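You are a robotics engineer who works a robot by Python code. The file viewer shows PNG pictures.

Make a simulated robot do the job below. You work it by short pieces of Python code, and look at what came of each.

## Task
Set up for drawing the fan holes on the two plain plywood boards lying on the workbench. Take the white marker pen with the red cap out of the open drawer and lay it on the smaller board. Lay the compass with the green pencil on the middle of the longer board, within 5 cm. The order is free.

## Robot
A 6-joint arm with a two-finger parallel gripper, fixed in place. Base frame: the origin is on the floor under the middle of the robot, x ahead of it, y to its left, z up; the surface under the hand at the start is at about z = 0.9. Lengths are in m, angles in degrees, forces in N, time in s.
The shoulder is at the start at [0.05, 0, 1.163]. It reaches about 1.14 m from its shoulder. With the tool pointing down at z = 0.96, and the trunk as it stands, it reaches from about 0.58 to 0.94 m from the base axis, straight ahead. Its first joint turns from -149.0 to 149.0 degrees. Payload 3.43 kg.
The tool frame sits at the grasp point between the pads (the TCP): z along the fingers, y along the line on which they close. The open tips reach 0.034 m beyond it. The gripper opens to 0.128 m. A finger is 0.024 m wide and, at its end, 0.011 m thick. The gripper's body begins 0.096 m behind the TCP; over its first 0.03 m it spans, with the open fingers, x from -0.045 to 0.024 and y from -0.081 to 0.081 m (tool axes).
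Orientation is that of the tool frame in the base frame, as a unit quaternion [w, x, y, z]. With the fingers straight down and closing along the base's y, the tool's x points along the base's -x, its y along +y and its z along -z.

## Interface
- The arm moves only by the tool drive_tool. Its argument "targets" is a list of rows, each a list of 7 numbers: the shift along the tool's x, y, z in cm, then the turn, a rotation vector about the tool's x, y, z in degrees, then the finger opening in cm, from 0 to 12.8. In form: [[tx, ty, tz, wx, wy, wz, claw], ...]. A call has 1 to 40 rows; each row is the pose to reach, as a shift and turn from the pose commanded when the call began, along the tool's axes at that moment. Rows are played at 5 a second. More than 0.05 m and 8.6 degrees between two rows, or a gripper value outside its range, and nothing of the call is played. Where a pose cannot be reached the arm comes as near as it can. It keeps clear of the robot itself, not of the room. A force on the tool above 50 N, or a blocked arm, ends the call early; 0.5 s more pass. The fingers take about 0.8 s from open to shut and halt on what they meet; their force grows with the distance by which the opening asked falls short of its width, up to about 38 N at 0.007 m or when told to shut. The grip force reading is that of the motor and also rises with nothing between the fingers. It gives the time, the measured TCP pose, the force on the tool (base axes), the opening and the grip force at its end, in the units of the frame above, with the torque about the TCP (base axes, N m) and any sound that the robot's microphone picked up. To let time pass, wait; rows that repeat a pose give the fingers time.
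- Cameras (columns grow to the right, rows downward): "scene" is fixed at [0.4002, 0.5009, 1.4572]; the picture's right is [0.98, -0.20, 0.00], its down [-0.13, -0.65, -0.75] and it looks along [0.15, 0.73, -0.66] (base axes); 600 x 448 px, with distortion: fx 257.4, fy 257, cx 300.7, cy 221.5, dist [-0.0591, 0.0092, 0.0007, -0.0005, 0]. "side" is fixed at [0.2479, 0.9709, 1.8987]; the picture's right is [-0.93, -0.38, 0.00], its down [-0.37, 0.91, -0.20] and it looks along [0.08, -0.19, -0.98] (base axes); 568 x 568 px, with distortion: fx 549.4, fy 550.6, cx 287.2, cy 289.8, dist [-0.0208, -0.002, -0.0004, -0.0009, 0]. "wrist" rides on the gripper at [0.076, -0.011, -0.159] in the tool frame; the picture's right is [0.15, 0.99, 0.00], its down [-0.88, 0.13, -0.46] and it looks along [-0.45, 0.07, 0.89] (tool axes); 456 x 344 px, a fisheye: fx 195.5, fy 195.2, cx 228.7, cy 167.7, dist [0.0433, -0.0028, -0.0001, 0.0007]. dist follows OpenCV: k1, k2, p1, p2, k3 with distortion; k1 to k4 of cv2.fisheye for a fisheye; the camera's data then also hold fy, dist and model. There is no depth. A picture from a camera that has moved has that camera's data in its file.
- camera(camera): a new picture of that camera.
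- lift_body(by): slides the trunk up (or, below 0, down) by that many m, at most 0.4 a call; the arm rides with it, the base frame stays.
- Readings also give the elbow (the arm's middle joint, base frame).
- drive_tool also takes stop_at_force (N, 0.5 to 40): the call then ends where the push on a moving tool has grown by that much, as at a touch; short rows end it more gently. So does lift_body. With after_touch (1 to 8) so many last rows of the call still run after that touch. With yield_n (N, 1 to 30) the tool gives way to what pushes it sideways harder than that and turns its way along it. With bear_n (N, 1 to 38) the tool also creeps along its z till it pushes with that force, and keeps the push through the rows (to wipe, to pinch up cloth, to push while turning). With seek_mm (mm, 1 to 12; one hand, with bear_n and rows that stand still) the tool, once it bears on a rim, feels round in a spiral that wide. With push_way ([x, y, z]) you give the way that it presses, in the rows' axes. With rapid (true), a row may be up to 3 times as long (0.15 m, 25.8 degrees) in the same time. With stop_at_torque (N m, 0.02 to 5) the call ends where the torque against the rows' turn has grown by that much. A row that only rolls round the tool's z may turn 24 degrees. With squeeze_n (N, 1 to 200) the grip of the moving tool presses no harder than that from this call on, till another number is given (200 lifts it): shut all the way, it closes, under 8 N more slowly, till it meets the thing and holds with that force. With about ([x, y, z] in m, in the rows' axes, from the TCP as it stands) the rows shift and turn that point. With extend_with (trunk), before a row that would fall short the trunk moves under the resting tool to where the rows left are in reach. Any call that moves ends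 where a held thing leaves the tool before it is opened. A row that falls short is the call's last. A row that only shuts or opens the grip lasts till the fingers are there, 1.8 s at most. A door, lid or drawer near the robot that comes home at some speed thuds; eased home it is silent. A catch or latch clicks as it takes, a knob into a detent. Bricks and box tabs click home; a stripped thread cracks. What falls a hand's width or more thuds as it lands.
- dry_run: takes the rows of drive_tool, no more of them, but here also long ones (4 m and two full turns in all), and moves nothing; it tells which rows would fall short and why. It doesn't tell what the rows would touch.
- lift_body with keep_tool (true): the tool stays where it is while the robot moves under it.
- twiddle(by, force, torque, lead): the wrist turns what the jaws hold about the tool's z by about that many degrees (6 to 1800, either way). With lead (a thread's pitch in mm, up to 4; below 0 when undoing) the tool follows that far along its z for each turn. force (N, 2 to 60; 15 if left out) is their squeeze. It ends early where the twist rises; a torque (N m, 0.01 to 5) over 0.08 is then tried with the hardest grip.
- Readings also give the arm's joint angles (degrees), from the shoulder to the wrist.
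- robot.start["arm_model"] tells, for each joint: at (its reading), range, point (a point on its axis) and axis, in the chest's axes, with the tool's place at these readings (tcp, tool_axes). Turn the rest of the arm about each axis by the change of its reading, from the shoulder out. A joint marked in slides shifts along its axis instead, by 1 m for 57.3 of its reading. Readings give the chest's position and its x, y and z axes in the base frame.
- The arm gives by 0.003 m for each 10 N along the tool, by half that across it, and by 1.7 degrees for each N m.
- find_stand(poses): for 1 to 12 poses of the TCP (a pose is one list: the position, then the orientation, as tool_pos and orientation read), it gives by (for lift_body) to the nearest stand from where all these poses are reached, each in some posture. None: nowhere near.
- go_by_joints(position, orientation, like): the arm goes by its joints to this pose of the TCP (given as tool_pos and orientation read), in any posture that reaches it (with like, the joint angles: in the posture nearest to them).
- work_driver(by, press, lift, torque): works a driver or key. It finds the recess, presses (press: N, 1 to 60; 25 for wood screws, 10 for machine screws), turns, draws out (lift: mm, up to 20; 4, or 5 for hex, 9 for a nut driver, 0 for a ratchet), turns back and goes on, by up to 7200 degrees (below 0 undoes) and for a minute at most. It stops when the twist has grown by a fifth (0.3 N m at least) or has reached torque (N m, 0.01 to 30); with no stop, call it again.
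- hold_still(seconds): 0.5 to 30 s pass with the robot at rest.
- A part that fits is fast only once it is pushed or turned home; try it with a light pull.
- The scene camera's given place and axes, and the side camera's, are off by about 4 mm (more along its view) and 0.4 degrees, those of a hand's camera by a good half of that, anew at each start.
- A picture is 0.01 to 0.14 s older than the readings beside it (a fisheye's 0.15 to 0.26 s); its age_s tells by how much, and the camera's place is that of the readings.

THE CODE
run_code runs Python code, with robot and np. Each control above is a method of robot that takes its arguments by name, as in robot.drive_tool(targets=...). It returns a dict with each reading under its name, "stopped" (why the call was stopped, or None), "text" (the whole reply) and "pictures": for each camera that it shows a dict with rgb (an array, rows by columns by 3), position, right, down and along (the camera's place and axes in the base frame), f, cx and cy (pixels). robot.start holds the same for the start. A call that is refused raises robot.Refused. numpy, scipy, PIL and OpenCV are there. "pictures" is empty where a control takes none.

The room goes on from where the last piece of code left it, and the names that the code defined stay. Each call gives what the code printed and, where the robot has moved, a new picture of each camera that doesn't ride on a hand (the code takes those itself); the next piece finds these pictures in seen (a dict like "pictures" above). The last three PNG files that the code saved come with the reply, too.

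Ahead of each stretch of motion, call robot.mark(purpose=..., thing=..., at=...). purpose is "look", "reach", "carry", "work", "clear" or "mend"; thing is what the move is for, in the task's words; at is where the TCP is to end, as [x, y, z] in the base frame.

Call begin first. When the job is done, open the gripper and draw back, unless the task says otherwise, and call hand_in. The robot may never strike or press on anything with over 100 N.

Request:
begin()

```text
The code runs in /workdir/runs/start0.
t: 0.0
tool_pos: [0.5991, 0.5633, 1.1261]
orientation: [0.0, 0.0, 1.0, 0.0]
wrist_force: [-0.2, -0.4, 0.9]
wrist_torque: [-0.02, 0.0, -0.02]
gripper_width: 0.1282
gripper_force: 0.0
joint angles: [-45.7, 104.9, 0.0, 16.8, 0.0, -104.9, 45.7]
elbow: [0.529, 0.4911, 1.3463]
trunk travel left (down, up): [-0.638, 0.072]
chest position: [-0.0002, 0.0003, 1.1636]
chest axes: [[1.0, 0.0, 0.0001], [0.0, 1.0, -0.0001], [-0.0001, 0.0001, 1.0]]
at 0 s; pictures: scene, side
```

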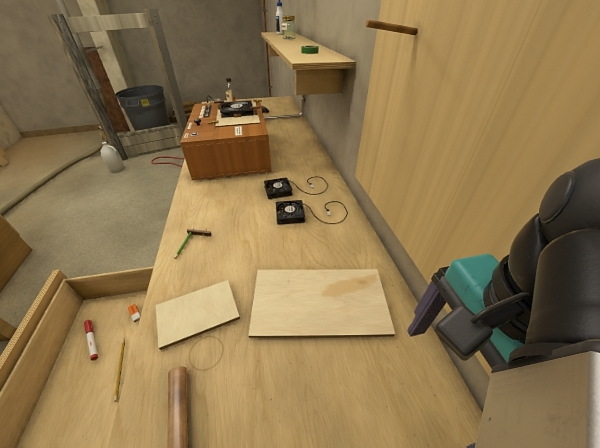

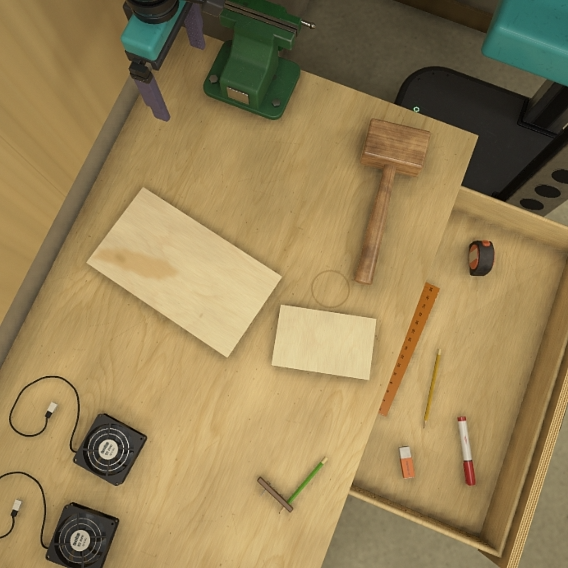

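```python
import cv2, json
from PIL import Image
s=robot.start
for k,v in s.items():
    if k!='pictures': print(k, v)
for n,p in s['pictures'].items():
    print(n,{k:v for k,v in p.items() if k!='rgb'})
w=robot.camera(camera='wrist')
print(w['text'])
for n,p in w['pictures'].items():
    print(n,{k:v for k,v in p.items() if k!='rgb'})
def up(rgb,box,sc,name):
    x0,y0,x1,y1=box
    im=cv2.resize(np.ascontiguousarray(rgb[y0:y1,x0:x1]),None,fx=sc,fy=sc,interpolation=cv2.INTER_CUBIC)
    Image.fromarray(im).save(name)
up(s['pictures']['scene']['rgb'],(0,0,600,448),2,'scene.png')
up(s['pictures']['side']['rgb'],(0,0,568,568),2,'side.png')
up(w['pictures']['wrist']['rgb'],(0,0,456,344),2,'wrist.png')
```

```text
stopped None
text t: 0.0
tool_pos: [0.5991, 0.5633, 1.1261]
orientation: [0.0, 0.0, 1.0, 0.0]
wrist_force: [-0.2, -0.4, 0.9]
wrist_torque: [-0.02, 0.0, -0.02]
gripper_width: 0.1282
gripper_force: 0.0
joint angles: [-45.7, 104.9, 0.0, 16.8, 0.0, -104.9, 45.7]
elbow: [0.529, 0.4911, 1.3463]
trunk travel left (down, up): [-0.638, 0.072]
chest position: [-0.0002, 0.0003, 1.1636]
chest axes: [[1.0, 0.0, 0.0001], [0.0, 1.0, -0.0001], [-0.0001, 0.0001, 1.0]]
t 0.0
tool_pos [0.5991, 0.5633, 1.1261]
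orientation [0.0, 0.0, 1.0, 0.0]
wrist_force [-0.2, -0.4, 0.9]
wrist_torque [-0.02, 0.0, -0.02]
gripper_width 0.1282
gripper_force 0.0
joint angles [-45.7, 104.9, 0.0, 16.8, 0.0, -104.9, 45.7]
elbow [0.529, 0.4911, 1.3463]
trunk travel left (down, up) [-0.638, 0.072]
chest position [-0.0002, 0.0003, 1.1636]
chest axes [[1.0, 0.0, 0.0001], [0.0, 1.0, -0.0001], [-0.0001, 0.0001, 1.0]]
arm_model {'at': [-45.71, 104.86, 0.0, 16.81, 0.0, -104.86, 45.71], 'range': [[-147.0, 147.0], [38.0, 138.0], [0.0, 0.0], [0.0, 22.0], [-164.0, 164.0], [-115.0, 115.0], [-172.0, 172.0]], 'point': [[0.0501, -0.0001, -0.1299], [0.0501, -0.0001, 0.0001], [0.3201, 0.2767, 0.1027], [0.5315, 0.4935, 0.1831], [0.5315, 0.4935, 0.1831], [0.599, 0.5627, 0.2087], [0.599, 0.5627, 0.1437]], 'axis': [[-0.0001, 0.0001, -1.0], [0.7159, -0.6982, -0.0001], [0.0, 0.0, 0.0], [0.6749, 0.6919, 0.2564], [0.6749, 0.6919, 0.2564], [0.7159, -0.6982, -0.0001], [-0.0001, 0.0, -1.0]], 'slides': [False, False, False, True, False, False, False], 'tcp': [0.599, 0.5627, -0.0373], 'tool_axes': [[-1.0, 0.0, 0.0001], [0.0, 1.0, 0.0], [-0.0001, 0.0, -1.0]]}
scene {'position': array([0.4002, 0.5009, 1.4572]), 'right': array([ 0.9795, -0.2013,  0.    ]), 'down': array([-0.1332, -0.648 , -0.7499]), 'along': array([ 0.1509,  0.7345, -0.6616]), 'f': 257.4, 'cx': 300.7, 'cy': 221.5, 'fy': 257.0, 'dist': array([-0.0591,  0.0092,  0.0007, -0.0005,  0.    ]), 'model': 'radial', 'age_s': 0.041}
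wrist {'position': array([0.5228, 0.5506, 1.2857]), 'right': array([-1.469e-01,  9.891e-01, -1.000e-04]), 'down': array([0.8807, 0.1309, 0.4552]), 'along': array([ 0.4503,  0.0667, -0.8904]), 'f': 195.5, 'cx': 228.7, 'cy': 167.7, 'fy': 195.2, 'dist': array([ 0.0433, -0.0028, -0.0001,  0.0007]), 'model': 'fisheye', 'age_s': 0.188}
side {'position': array([0.2479, 0.9709, 1.8987]), 'right': array([-0.9252, -0.3795,  0.    ]), 'down': array([-0.3717,  0.906 , -0.2023]), 'along': array([ 0.0768, -0.1872, -0.9793]), 'f': 549.4, 'cx': 287.2, 'cy': 289.8, 'fy': 550.6, 'dist': array([-0.0208, -0.002 , -0.0004, -0.0009,  0.    ]), 'model': 'radial', 'age_s': 0.082}
taken
wrist {'position': array([0.5228, 0.5506, 1.2857]), 'right': array([-1.469e-01,  9.891e-01, -1.000e-04]), 'down': array([0.8807, 0.1309, 0.4552]), 'along': array([ 0.4503,  0.0667, -0.8904]), 'f': 195.5, 'cx': 228.7, 'cy': 167.7, 'fy': 195.2, 'dist': array([ 0.0433, -0.0028, -0.0001,  0.0007]), 'model': 'fisheye', 'age_s': 0.188}
at 0 s; pictures: scene.png, side.png, wrist.png
```

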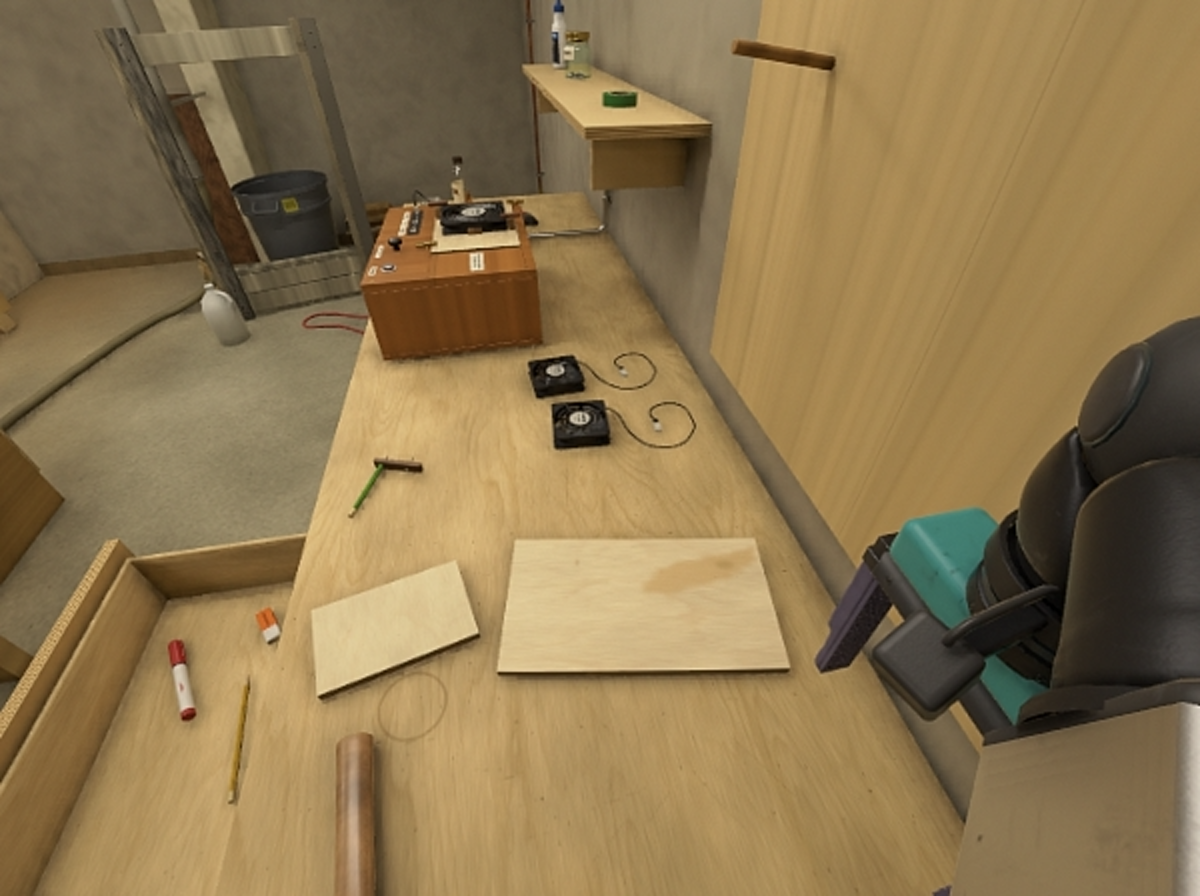

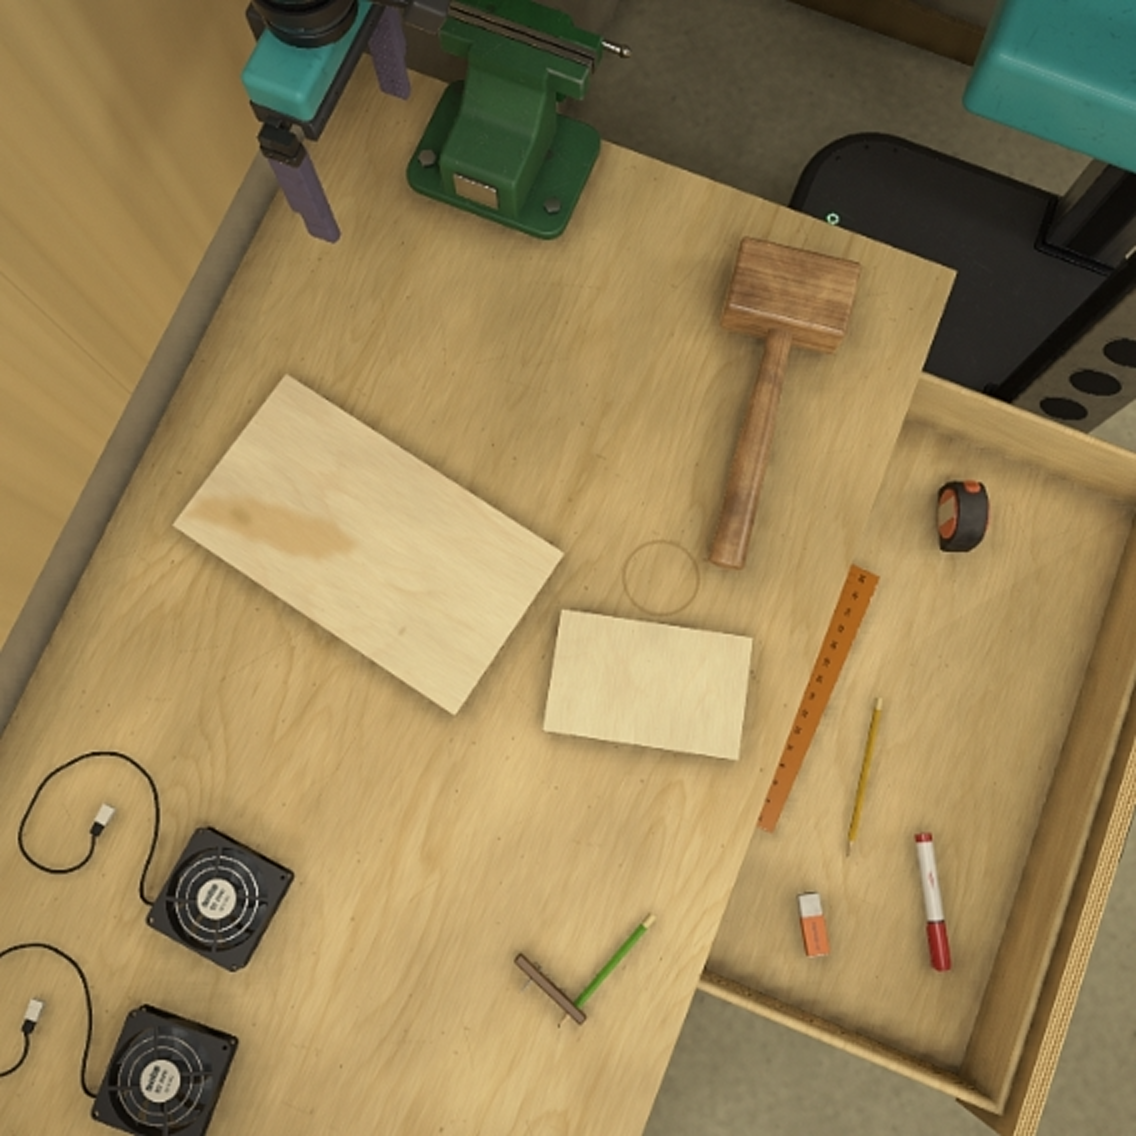

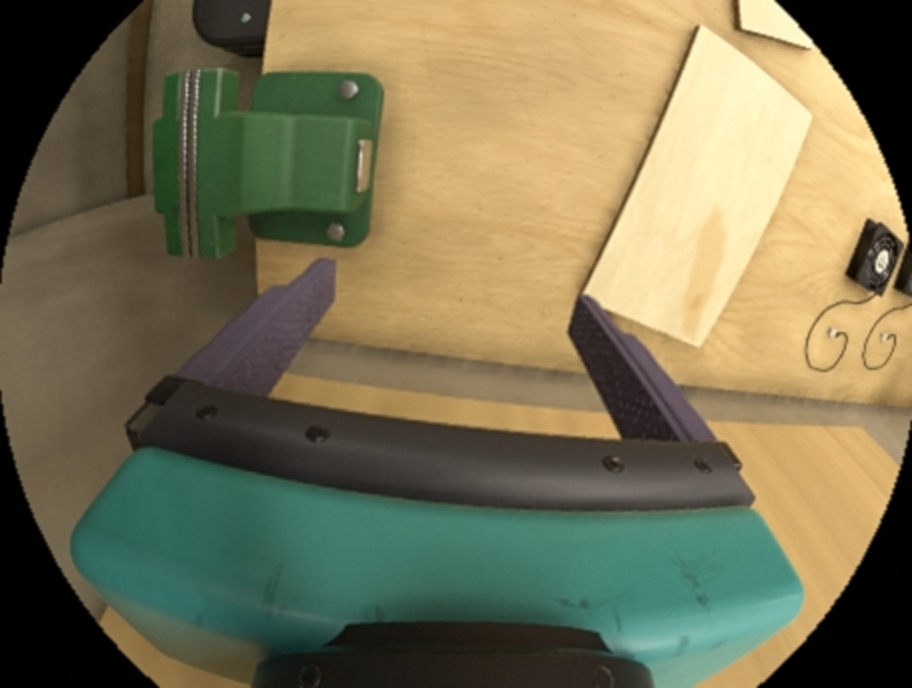

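```python
SC=s['pictures']['scene']; SD=s['pictures']['side']; W0=s['pictures']['wrist']
def avg(cam,n=8):
    ps=[robot.camera(camera=cam)['pictures'][cam] for i in range(n)]
    p=dict(ps[-1]); p['rgb']=np.mean([q['rgb'].astype(float) for q in ps],0).round().astype(np.uint8)
    return p
SC=avg('scene'); SD=avg('side'); W0=avg('wrist')
def K(p): return np.array([[p['f'],0,p['cx']],[0,p['fy'],p['cy']],[0,0,1.]])
def RC(p): return np.array([p['right'],p['down'],p['along']]).T
def ray(p,uv):
    a=np.array(uv,float).reshape(1,1,2)
    if p['model']=='fisheye': n=cv2.fisheye.undistortPoints(a,K(p),np.array(p['dist']))
    else: n=cv2.undistortPoints(a,K(p),np.array(p['dist']))
    d=RC(p)@np.array([*n.ravel(),1.]); return np.array(p['position']),d/np.linalg.norm(d)
def proj(p,X):
    X=np.array(X,float).reshape(-1,3); c=(X-p['position'])@RC(p)
    if p['model']=='fisheye': u,_=cv2.fisheye.projectPoints(c.reshape(-1,1,3),np.zeros(3),np.zeros(3),K(p),np.array(p['dist']))
    else: u,_=cv2.projectPoints(c,np.zeros(3),np.zeros(3),K(p),np.array(p['dist']))
    return u.reshape(-1,2)
def onz(p,uv,z):
    o,d=ray(p,uv); return o+d*(z-o[2])/d[2]
def tri(*obs):
    A=np.zeros((3,3));b=np.zeros(3);rs=[ray(p,uv) for p,uv in obs]
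    for o,d in rs:
        M=np.eye(3)-np.outer(d,d);A+=M;b+=M@o
    X=np.linalg.solve(A,b)
    return X,[float(np.linalg.norm(np.cross(X-o,d))) for o,d in rs]
def crop(rgb,box,sc,step=10):
    x0,y0,x1,y1=box
    im=cv2.resize(np.ascontiguousarray(rgb[y0:y1,x0:x1]),None,fx=sc,fy=sc,interpolation=cv2.INTER_CUBIC)
    for x in range(-(-x0//step)*step,x1,step):
        X=int((x-x0+.5)*sc); cv2.line(im,(X,0),(X,8),(0,0,255),1); cv2.putText(im,str(x),(X-12,20),0,.4,(0,0,255),1)
    for y in range(-(-y0//step)*step,y1,step):
        Y=int((y-y0+.5)*sc); cv2.line(im,(0,Y),(8,Y),(0,0,255),1); cv2.putText(im,str(y),(10,Y+4),0,.4,(0,0,255),1)
    return im
def sv(name,*ims):
    h=max(i.shape[0] for i in ims)
    Image.fromarray(np.hstack([np.pad(i,((0,h-i.shape[0]),(0,0),(0,0))) for i in ims])).save(name)
np.set_printoptions(precision=4,suppress=True)
sv('a.png',crop(SD['rgb'],(245,440,345,530),10))
sv('b.png',crop(SC['rgb'],(165,215,225,270),16))
sv('c.png',crop(SD['rgb'],(440,405,490,495),10),crop(SC['rgb'],(70,310,110,370),15))
```

```text
at 0 s; pictures: a.png, b.png, c.png
```

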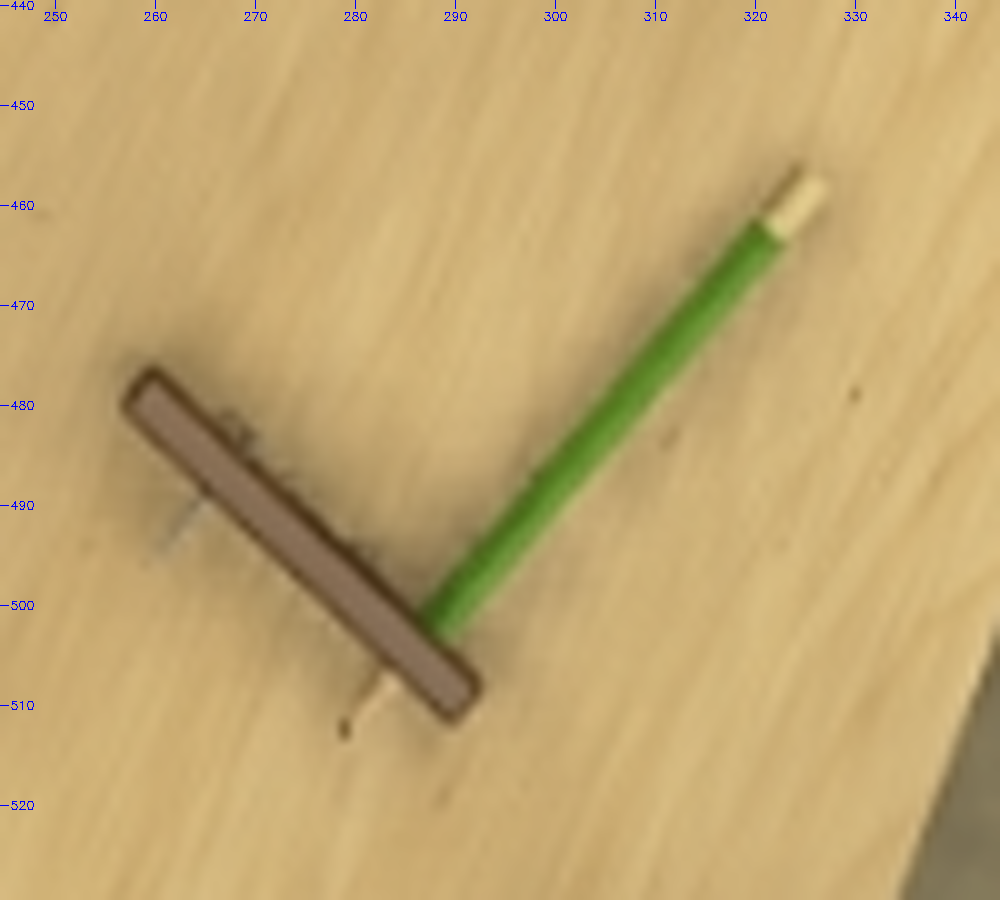

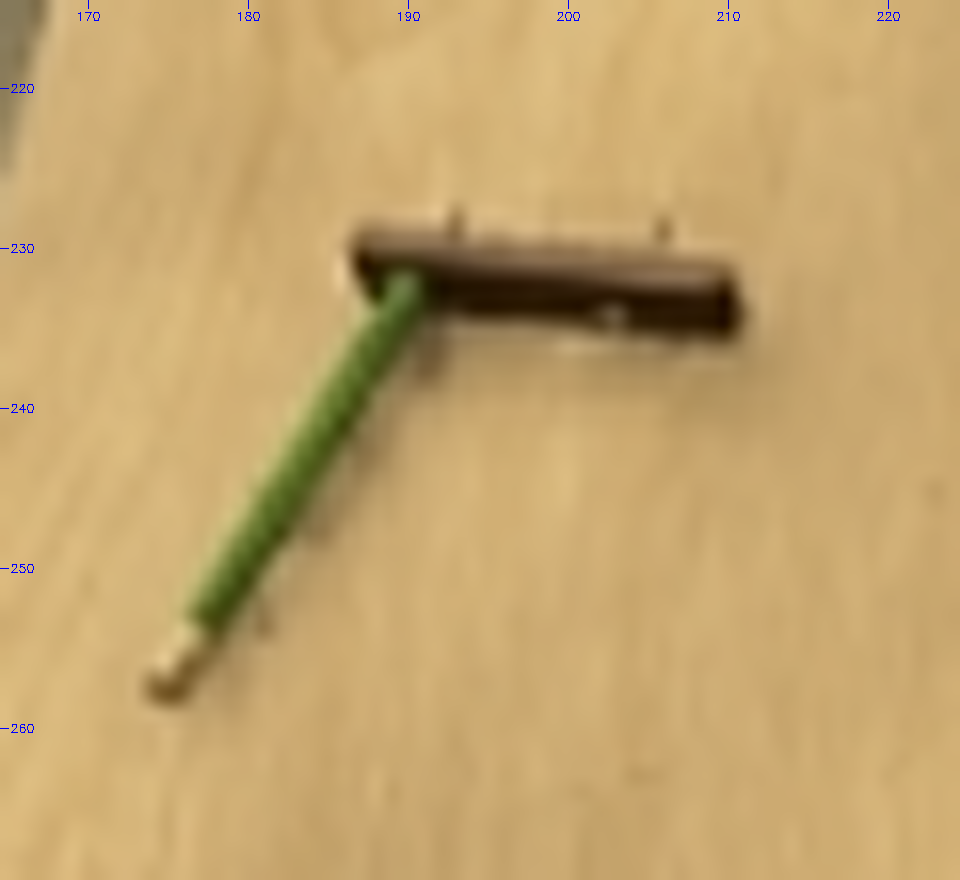

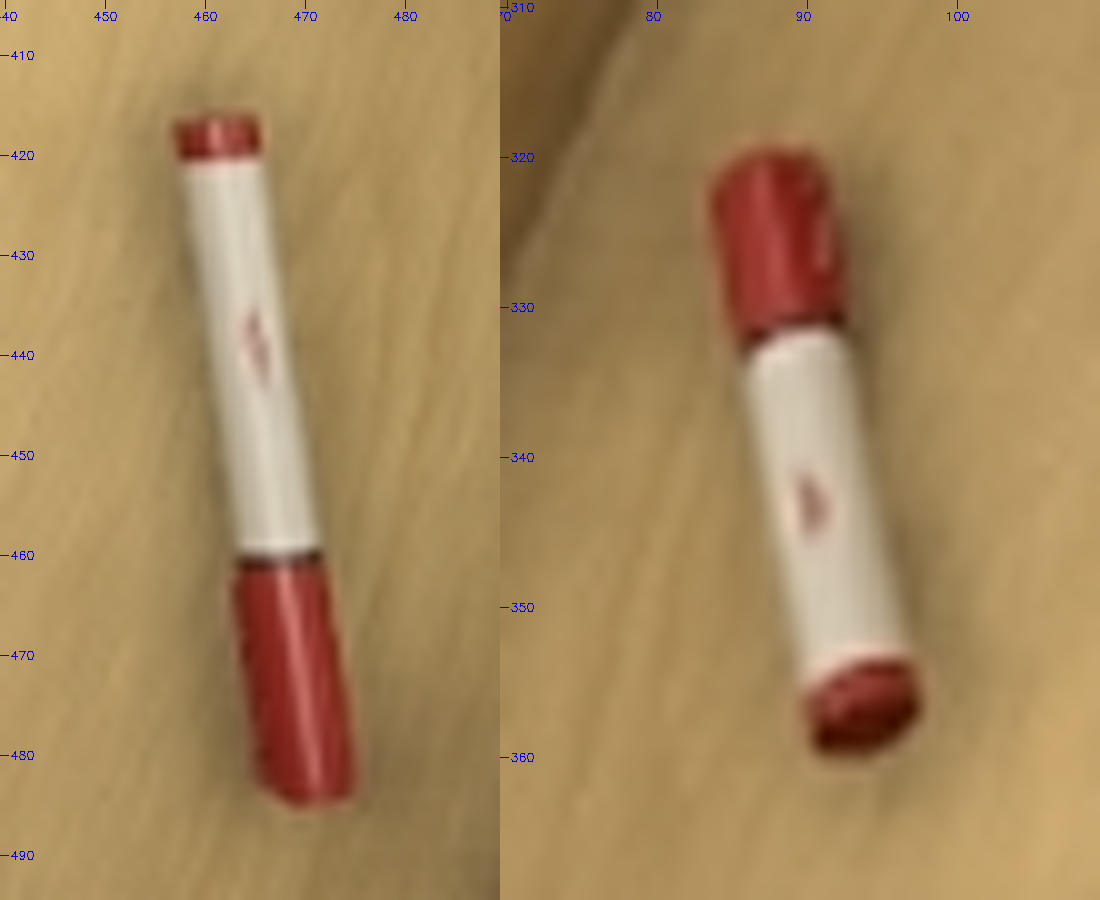

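```python
P={'m_end':((461,416.5),(94.2,357.7)),'m_cap':((470.3,484.3),(87.5,322)),'m_ring':((467.3,460.5),(89.5,333.5)),'m_logo':((465.2,439),(90.3,343.3)),
'p_end':((325.7,457.3),(175,257.3)),'p_ferr':((321.5,462.5),(177.2,253.8)),'p_root':((288,502.5),(190.2,232.5)),'p_tip':((278.8,512.8),(193,228)),
'nail':((259.5,495.5),(206,228.5)),'bar1':((258.5,478.5),(210,231.7)),'bar2':((291,509.7),(187,229.3)),
'L1':((143.5,187),(395,334)),'L2':((281.5,276),(248.7,335)),'L3':((227,357),(257,269.5)),'L4':((86.5,262.3),(377,269)),
'S1':((280.7,304.7),(239.5,317)),'S2':((376,318.7),(159,347.5)),'S3':((368.8,379.5),(155.3,304.7)),'S4':((271.8,365),(227.7,280.3)),
'drw_corner_in':((500,554),(66,279)),'drw_floor':((481,536),(83,299)),'ypen_end':((439.3,349.5),(115.3,401)),'ypen_tip':((424,428),(124.3,337))}
T={}
for k,(a,b) in P.items():
    X,e=tri((SD,a),(SC,b));T[k]=X;print(k,X,np.round(e,4))
sv('a.png',crop(SD['rgb'],(75,175,390,395),4,20))
sv('b.png',crop(SC['rgb'],(145,260,405,360),5,20))
sv('c.png',crop(W0['rgb'],(270,0,430,190),6,20))
```

```text
m_end [-0.0935  0.8599  0.7452] [0.0007 0.0007]
m_cap [-0.1564  0.9786  0.7397] [0.0012 0.0012]
m_ring [-0.1348  0.9372  0.742 ] [0.0009 0.0009]
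m_logo [-0.1135  0.8996  0.7531] [0.0007 0.0007]
p_end [0.1503 1.0296 0.9113] [0.0013 0.0013]
p_ferr [0.1545 1.0406 0.9126] [0.0007 0.0007]
p_root [0.1826 1.1226 0.9141] [0.0013 0.0013]
p_tip [0.1896 1.1437 0.913 ] [0.0024 0.0024]
nail [0.231  1.1301 0.9155] [0.0023 0.0023]
bar1 [0.2447 1.1048 0.9221] [0.0008 0.0008]
bar2 [0.1742 1.1302 0.9222] [0.0012 0.0012]
L1 [0.6514 0.7026 0.9153] [0.0022 0.0022]
L2 [0.3427 0.7634 0.9193] [0.0014 0.0014]
L3 [0.3751 0.9363 0.9187] [0.0024 0.0024]
L4 [0.686  0.8762 0.915 ] [0.0022 0.0022]
S1 [0.3242 0.8123 0.9138] [0.0015 0.0015]
S2 [0.1559 0.7715 0.9177] [0.0004 0.0004]
S3 [0.1293 0.8777 0.9189] [0.001 0.001]
S4 [0.2976 0.919  0.9148] [0.0011 0.0011]
drw_corner_in [-0.2079  1.0741  0.8375] [0.0029 0.0029]
drw_floor [-0.2045  1.0649  0.7421] [0.0017 0.0017]
ypen_end [-0.0091  0.7449  0.7365] [0.0013 0.0013]
ypen_tip [-0.0316  0.9102  0.7385] [0.0001 0.0001]
at 0 s; pictures: a.png, b.png, c.png
```

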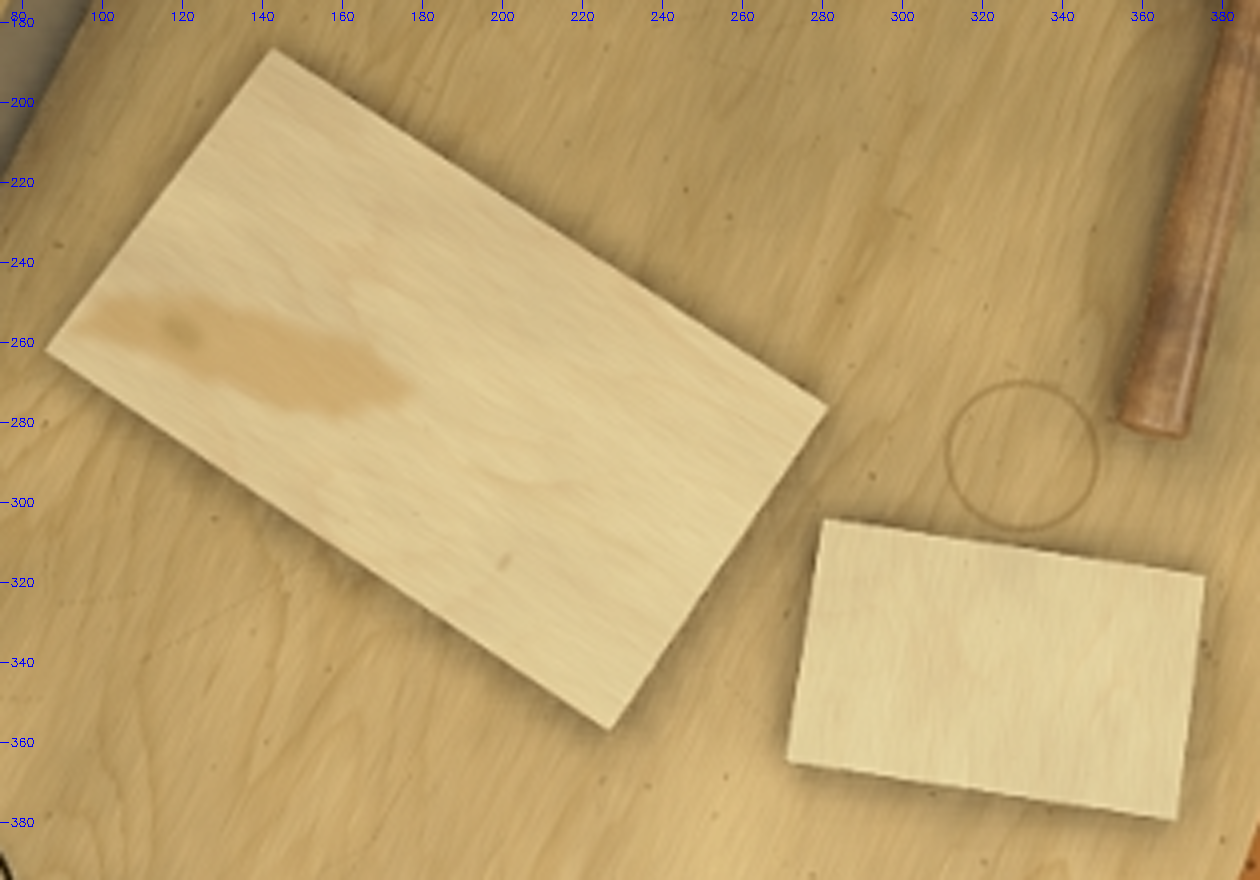

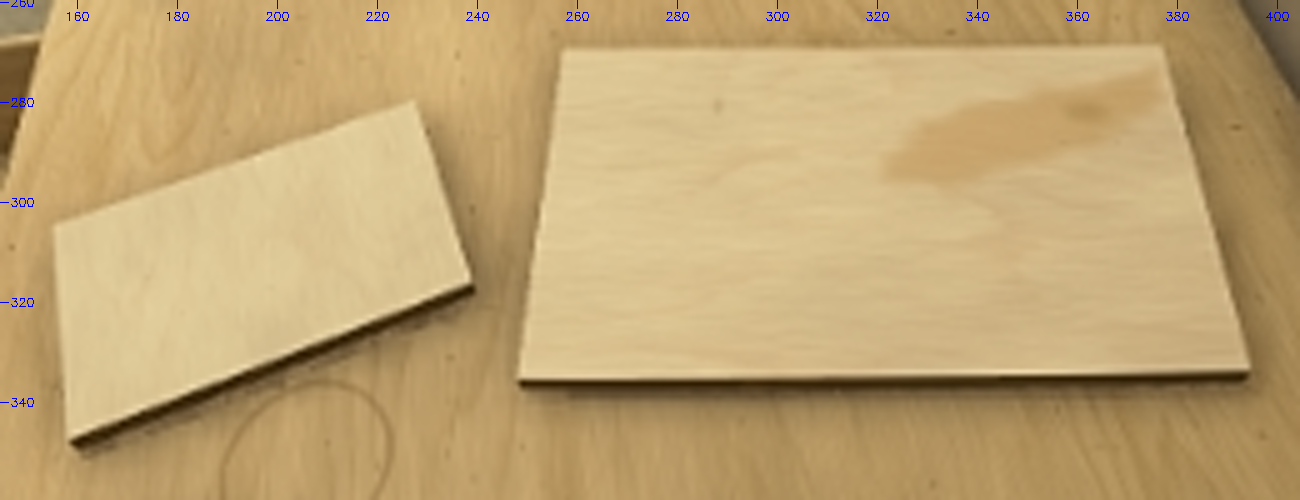

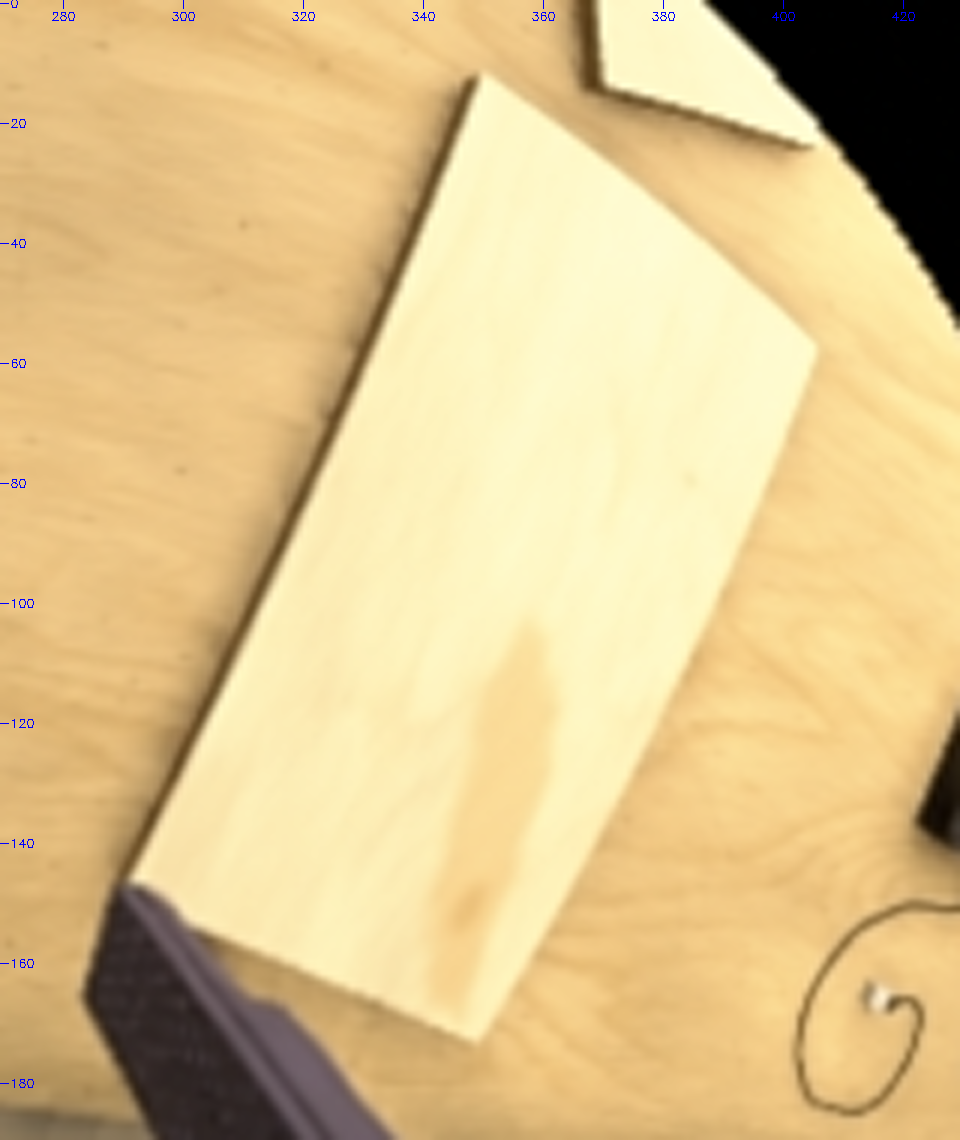

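```python
from scipy.spatial.transform import Rotation as Rot, Slerp
for k,uv in {'L2':(349.7,11.5),'L3':(405.7,57.5),'L4':(349.3,173.3),'S1':(370,13.7)}.items():
    print(k,T[k],tri((SD,P[k][0]),(W0,uv)),tri((SD,P[k][0]),(SC,P[k][1]),(W0,uv))[0])
sv('a.png',crop(SD['rgb'],(110,0,240,130),6,20),crop(SC['rgb'],(400,240,530,370),6,20))
sv('b.png',crop(W0['rgb'],(60,110,400,250),4,20))
def Rt(az,tilt):
    # fingers lean outward along azimuth az; tool x points back toward the robot
    a=np.radians(az);t=np.radians(tilt);u=np.array([np.cos(a),np.sin(a),0]);Z=np.array([0,0,1.])
    z=u*np.sin(t)-Z*np.cos(t); x=-u*np.cos(t)-Z*np.sin(t); y=np.cross(z,x)
    return np.array([x,y,z]).T
def quat(R):
    q=Rot.from_matrix(R).as_quat(); return [q[3],q[0],q[1],q[2]]
def mat(q): return Rot.from_quat([q[1],q[2],q[3],q[0]]).as_matrix()
sh=np.array([0.05,0,1.1636])
def ext(p,R): return np.linalg.norm(p-0.246*R[:,2]-sh)
mc=(T['m_end']+T['m_cap'])/2
for t in (8,12,15,18):
    R=Rt(118,t);p=mc-0.025*R[:,2]
    print('marker',t,p,ext(p,R),robot.find_stand(poses=[[*p,*quat(R)]])['text'])
u=(T['p_root']-T['p_end']);u/=np.linalg.norm(u)
for d in (0.03,0.04,0.05):
  for t in (44,47,50,53):
    R=Rt(70.8,t);p=T['p_root']-d*u-R@np.array([0.008,0,0.030])
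    print('pencil',d,t,p,round(ext(p,R),4),robot.find_stand(poses=[[*p,*quat(R)]])['text'])
for k,(uv,z) in {'edge1':((478,135),.908),'edge2':((323,567),.908),'front1':((567,255),.84),'front2':((500,554),.84),'eraser':((406,462),.74),'wall':((0,365),.908),'vise':((270,22),1.05)}.items(): print(k,onz(SD,uv,z))
```

```text
L2 [0.3427 0.7634 0.9193] (array([0.3419, 0.7614, 0.9168]), [0.0031499447348957784, 0.003149944734895692]) [0.3417 0.762  0.9181]
L3 [0.3751 0.9363 0.9187] (array([0.3756, 0.9355, 0.9149]), [0.0026536717938784532, 0.002653671793878305]) [0.3746 0.9359 0.916 ]
L4 [0.686  0.8762 0.915 ] (array([0.6868, 0.8756, 0.9117]), [0.002847489008498171, 0.002847489008497975]) [0.6858 0.8761 0.9126]
S1 [0.3242 0.8123 0.9138] (array([0.3235, 0.8113, 0.9147]), [0.0025532515444472285, 0.0025532515444471804]) [0.3233 0.8113 0.9147]
marker 8 [-0.1233  0.9162  0.7672] 0.9126538925942219 by: None
marker 12 [-0.1225  0.9146  0.7669] 0.8957710761358394 by: None
marker 15 [-0.1219  0.9135  0.7666] 0.8834791205163678 by: None
marker 18 [-0.1213  0.9124  0.7662] 0.8715577328619676 by: None
pencil 0.03 44 [0.1678 1.0801 0.9404] 0.9219 by: None
pencil 0.03 47 [0.1673 1.0787 0.9395] 0.9124 by: None
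pencil 0.03 50 [0.1669 1.0775 0.9386] 0.9036 by: None
pencil 0.03 53 [0.1665 1.0762 0.9377] 0.8956 by: None
pencil 0.04 44 [0.1645 1.0706 0.9401] 0.9123 by: None
pencil 0.04 47 [0.1641 1.0693 0.9393] 0.9028 by: None
pencil 0.04 50 [0.1636 1.068  0.9384] 0.8941 by: None
pencil 0.04 53 [0.1632 1.0668 0.9374] 0.886 by: None
pencil 0.05 44 [0.1612 1.0612 0.9398] 0.9027 by: None
pencil 0.05 47 [0.1608 1.0599 0.939 ] 0.8933 by: None
pencil 0.05 50 [0.1603 1.0586 0.9381] 0.8845 by: None
pencil 0.05 53 [0.1599 1.0573 0.9371] 0.8765 by: None
edge1 [0.0962 0.3526 0.908 ]
edge2 [0.09  1.197 0.908]
front1 [-0.1619  0.4896  0.84  ]
front2 [-0.2095  1.0724  0.84  ]
eraser [-0.0197  0.9874  0.74  ]
wall [0.7513 1.1054 0.908 ]
vise [0.5248 0.3752 1.05  ]
at 0 s; pictures: scene, side, a.png, b.png
```

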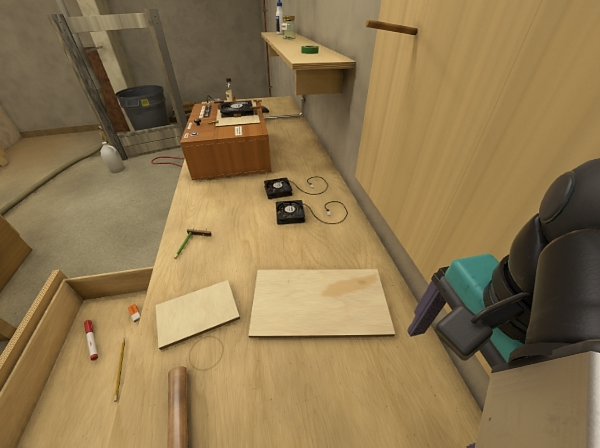

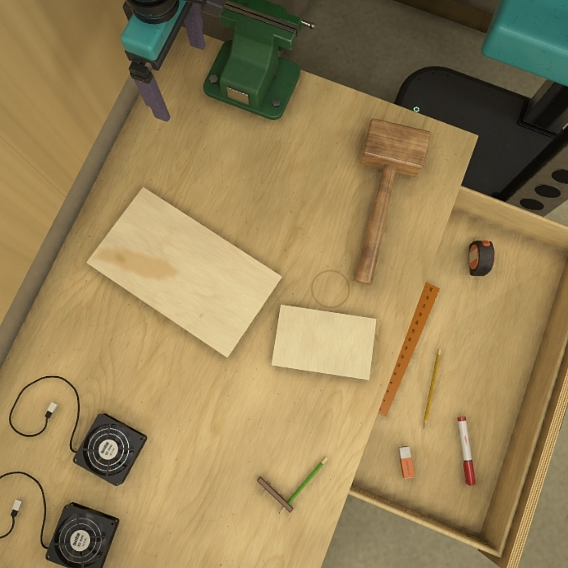

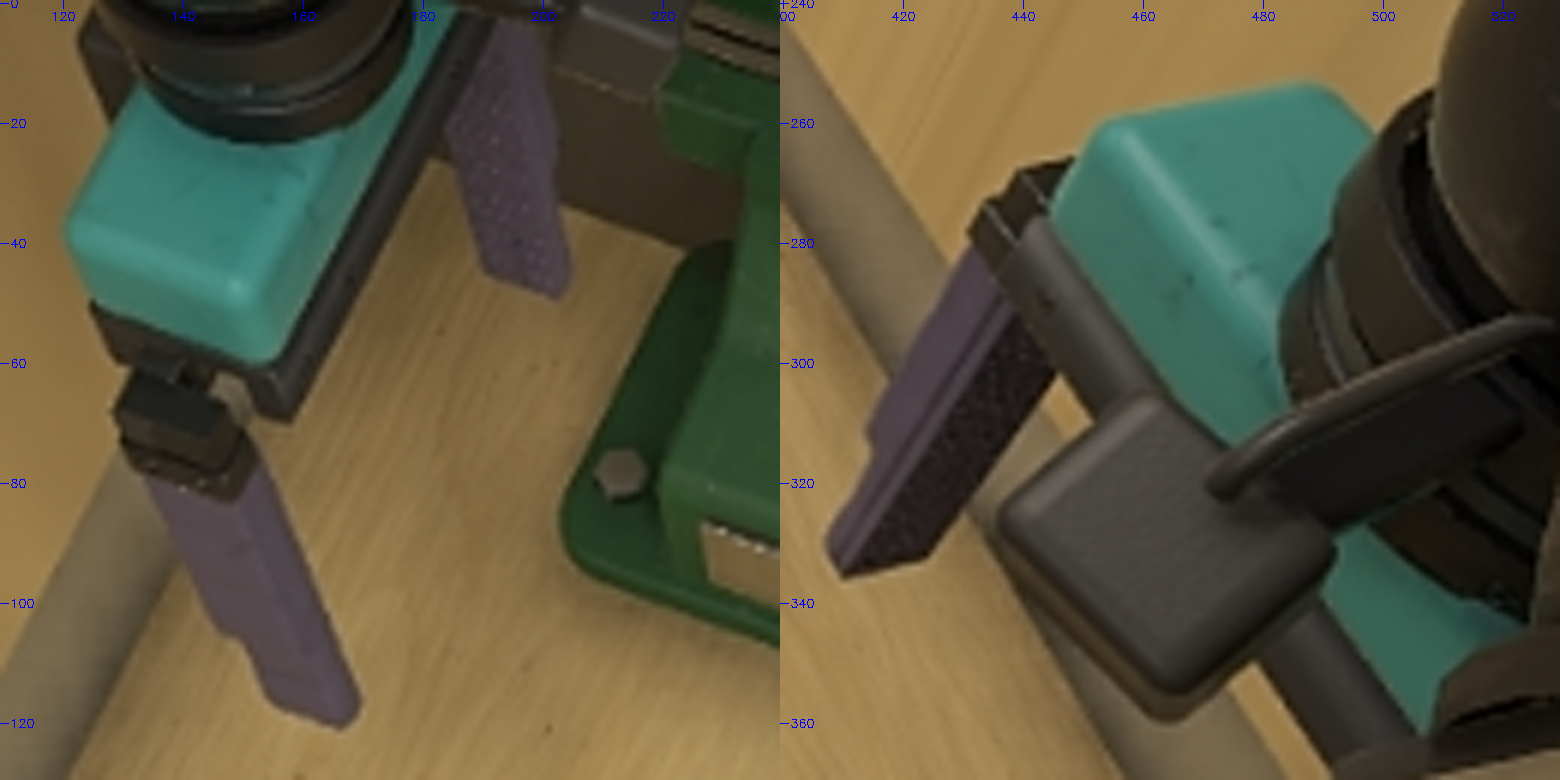

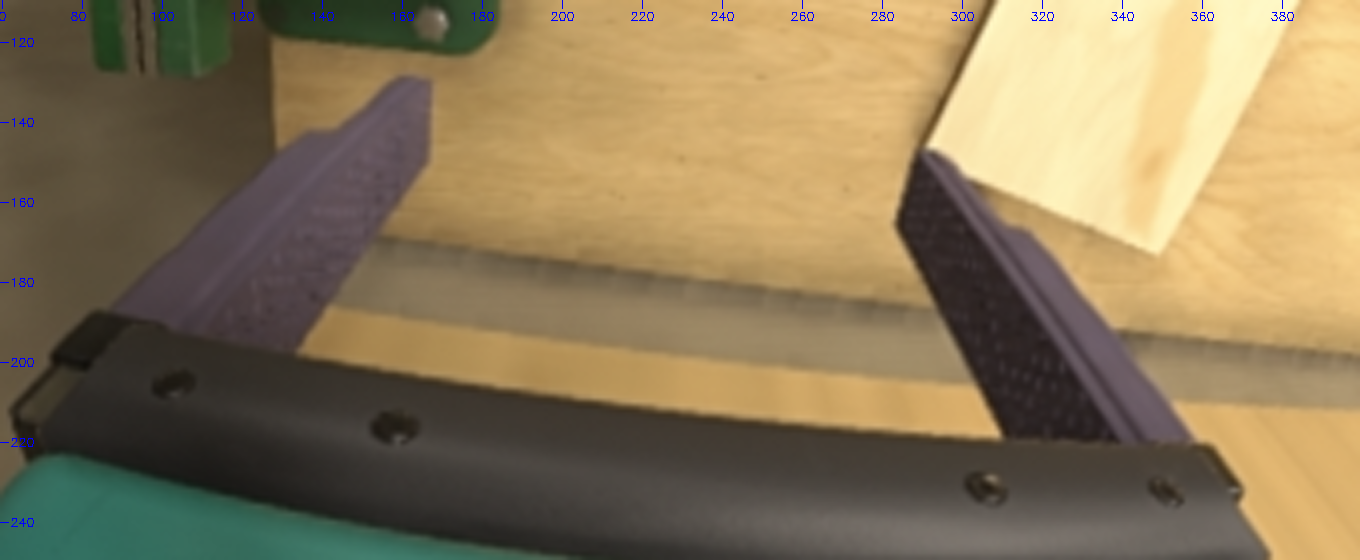

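```python
cur_p=np.array(s['tool_pos']);cur_R=mat(s['orientation'])
def row(p,R,g,p0=None,R0=None):
    p0=cur_p if p0 is None else p0; R0=cur_R if R0 is None else R0
    return [*(R0.T@(np.array(p)-p0)*100),*np.degrees(Rot.from_matrix(R0.T@R).as_rotvec()),g]
print(robot.find_stand(poses=[[*cur_p,*quat(cur_R)]]))
for t in (12,15,18,22,26,30):
    R=Rt(118,t);p=mc-0.025*R[:,2]
    print('marker',t,round(ext(p,R),4),robot.find_stand(poses=[[*p,*quat(R)]])['text'],robot.dry_run(targets=[row(p+[0,0,.25],R,5),row(p,R,5)])['text'])
for d in (0.04,):
  for t in (47,50,53,57,61,65):
    R=Rt(70.8,t);p=T['p_root']-d*u-R@np.array([0.008,0,0.030])
    print('pencil',d,t,round(ext(p,R),4),robot.find_stand(poses=[[*p,*quat(R)]])['text'],robot.dry_run(targets=[row(p+[0,0,.1],R,5),row(p,R,5)])['text'])
for sx in (1,-1):
  for sy in (1,-1):
    X=cur_p+cur_R@np.array([sx*.012,sy*.064,.034]);print(sx,sy,proj(SD,X),proj(SC,X),proj(W0,X))
```

```text
{'stopped': None, 'text': 'by: 0.0', 'by': 0.0, 'pictures': {}}
marker 12 0.8958 by: None would fall short: row 1, 2 (row 1: the arm would meet the robot's body; short by 0.075 m and 11.0 degrees; no clear posture reaches the last pose from here; with extend_with the robot looks for a place from which the rows are in reach)
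marker 15 0.8835 by: None would fall short: row 1, 2 (row 1: the arm would meet the robot's body; short by 0.069 m and 10.0 degrees; no clear posture reaches the last pose from here; with extend_with the robot looks for a place from which the rows are in reach)
marker 18 0.8716 by: None would fall short: row 1, 2 (row 1: the arm would meet the robot's body; short by 0.064 m and 9.0 degrees; no clear posture reaches the last pose from here; with extend_with the robot looks for a place from which the rows are in reach)
marker 22 0.8563 by: None would fall short: row 1, 2 (row 1: the arm would meet the robot's body; short by 0.057 m and 8.0 degrees; no clear posture reaches the last pose from here; with extend_with the robot looks for a place from which the rows are in reach)
marker 26 0.842 by: None would fall short: row 1, 2 (row 1: the arm would meet the robot's body; short by 0.048 m and 7.0 degrees; no clear posture reaches the last pose from here; it does with the tool turned by [5.0, 13.0, 5.0] degrees about the base axes; with extend_with the robot looks for a place from which the rows are in reach)
marker 30 0.8286 by: None would fall short: row 1, 2 (row 1: the arm would meet the robot's body; short by 0.04 m and 6.0 degrees; no clear posture reaches the last pose from here; it does with the tool turned by [5.0, 13.0, 5.0] degrees about the base axes; with extend_with the robot looks for a place from which the rows are in reach)
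pencil 0.04 47 0.9028 by: None would fall short: row 1, 2 (row 1: joint 3 at its end (1 is at the shoulder); short by 0.005 m and 0.0 degrees; no clear posture reaches the last pose from here; with extend_with the robot looks for a place from which the rows are in reach)
pencil 0.04 50 0.8941 by: None every row is in reach
pencil 0.04 53 0.886 by: None every row is in reach
pencil 0.04 57 0.8765 by: None every row is in reach
pencil 0.04 61 0.8685 by: None every row is in reach
pencil 0.04 65 0.8621 by: None every row is in reach
1 1 [[172.9142 118.6572]] [[410.0802 337.3235]] [[289.6447 148.0466]]
1 -1 [[205.4729  53.0771]] [[465.4272 446.1193]] [[171.3602 131.3387]]
-1 1 [[159.3869 113.5106]] [[424.8568 333.7264]] [[283.9927 167.4184]]
-1 -1 [[192.2461  48.2247]] [[483.6127 439.7567]] [[170.6828 152.1694]]
at 0 s; pictures: scene, side
```

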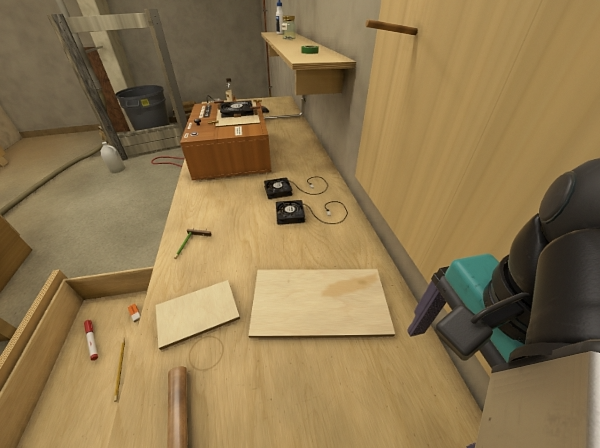

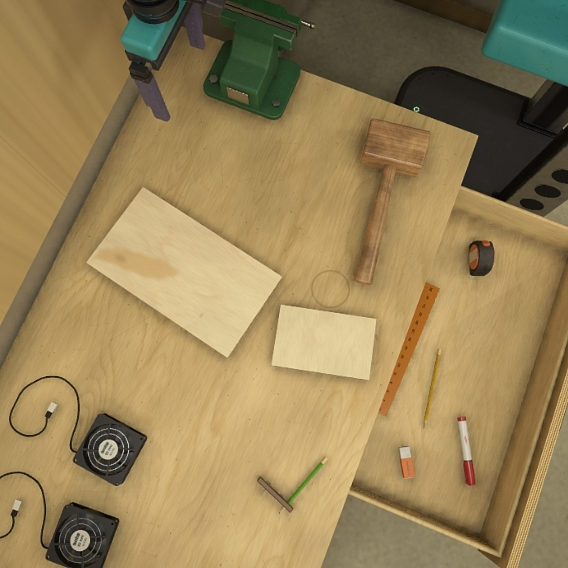

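```python
import time
def dr(poses):
    return robot.dry_run(targets=[row(p,R,5) for p,R in poses])['text']
def pose_w(az,el,L,tilt=20):
    a=np.radians(az);e=np.radians(el)
    w=sh+L*np.array([np.cos(a)*np.cos(e),np.sin(a)*np.cos(e),np.sin(e)]);R=Rt(az,tilt)
    return w+0.246*R[:,2],R
t0=time.time()
for L in (0.88,0.78):
  for el in (-30,-20,-15,-11,-5,0,5,12,20):
    lo,hi=80,112
    for i in range(6):
        m=(lo+hi)/2
        tx=dr([pose_w(70,el,L),pose_w(m,el,L)])
        if tx.startswith('every'): lo=m
        else: hi=m;why=tx[:90]
    print(L,el,lo,why,round(time.time()-t0))
    if time.time()-t0>100: break
```

```text
0.88 -30 80 would fall short: row 1, 2 (row 1: the arm would meet the robot's body; short by 0.105 m a 2
0.88 -20 96.0 would fall short: row 2 (row 2: the arm would meet the robot's body; short by 0.012 m and  5
0.88 -15 96.0 would fall short: row 2 (row 2: the arm would meet the robot's body; short by 0.012 m and  6
0.88 -11 96.0 would fall short: row 2 (row 2: the arm would meet the robot's body; short by 0.01 m and 1 8
0.88 -5 95.5 would fall short: row 2 (row 2: the arm would meet the robot's body; short by 0.003 m and  9
0.88 0 95.5 would fall short: row 2 (row 2: the arm would meet the robot's body; short by 0.003 m and  10
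0.88 5 96.0 would fall short: row 2 (row 2: the arm would meet the robot's body; short by 0.01 m and 1 12
0.88 12 96.0 would fall short: row 2 (row 2: the arm would meet the robot's body; short by 0.01 m and 1 14
0.88 20 96.0 would fall short: row 2 (row 2: the arm would meet the robot's body; short by 0.009 m and  16
0.78 -30 80 would fall short: row 1, 2 (row 1: the arm would meet the robot's body; short by 0.088 m a 18
0.78 -20 96.0 would fall short: row 2 (row 2: the arm would meet the robot's body; short by 0.01 m and 1 20
0.78 -15 95.5 would fall short: row 2 (row 2: the arm would meet the robot's body; short by 0.003 m and  21
0.78 -11 96.0 would fall short: row 2 (row 2: the arm would meet the robot's body; short by 0.008 m and  23
0.78 -5 96.0 would fall short: row 2 (row 2: the arm would meet the robot's body; short by 0.006 m and  24
0.78 0 96.0 would fall short: row 2 (row 2: the arm would meet the robot's body; short by 0.006 m and  26
0.78 5 96.0 would fall short: row 2 (row 2: the arm would meet the robot's body; short by 0.006 m and  27
0.78 12 96.0 would fall short: row 2 (row 2: the arm would meet the robot's body; short by 0.006 m and  29
0.78 20 96.0 would fall short: row 2 (row 2: the arm would meet the robot's body; short by 0.006 m and  31
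at 0 s; pictures: scene, side
```

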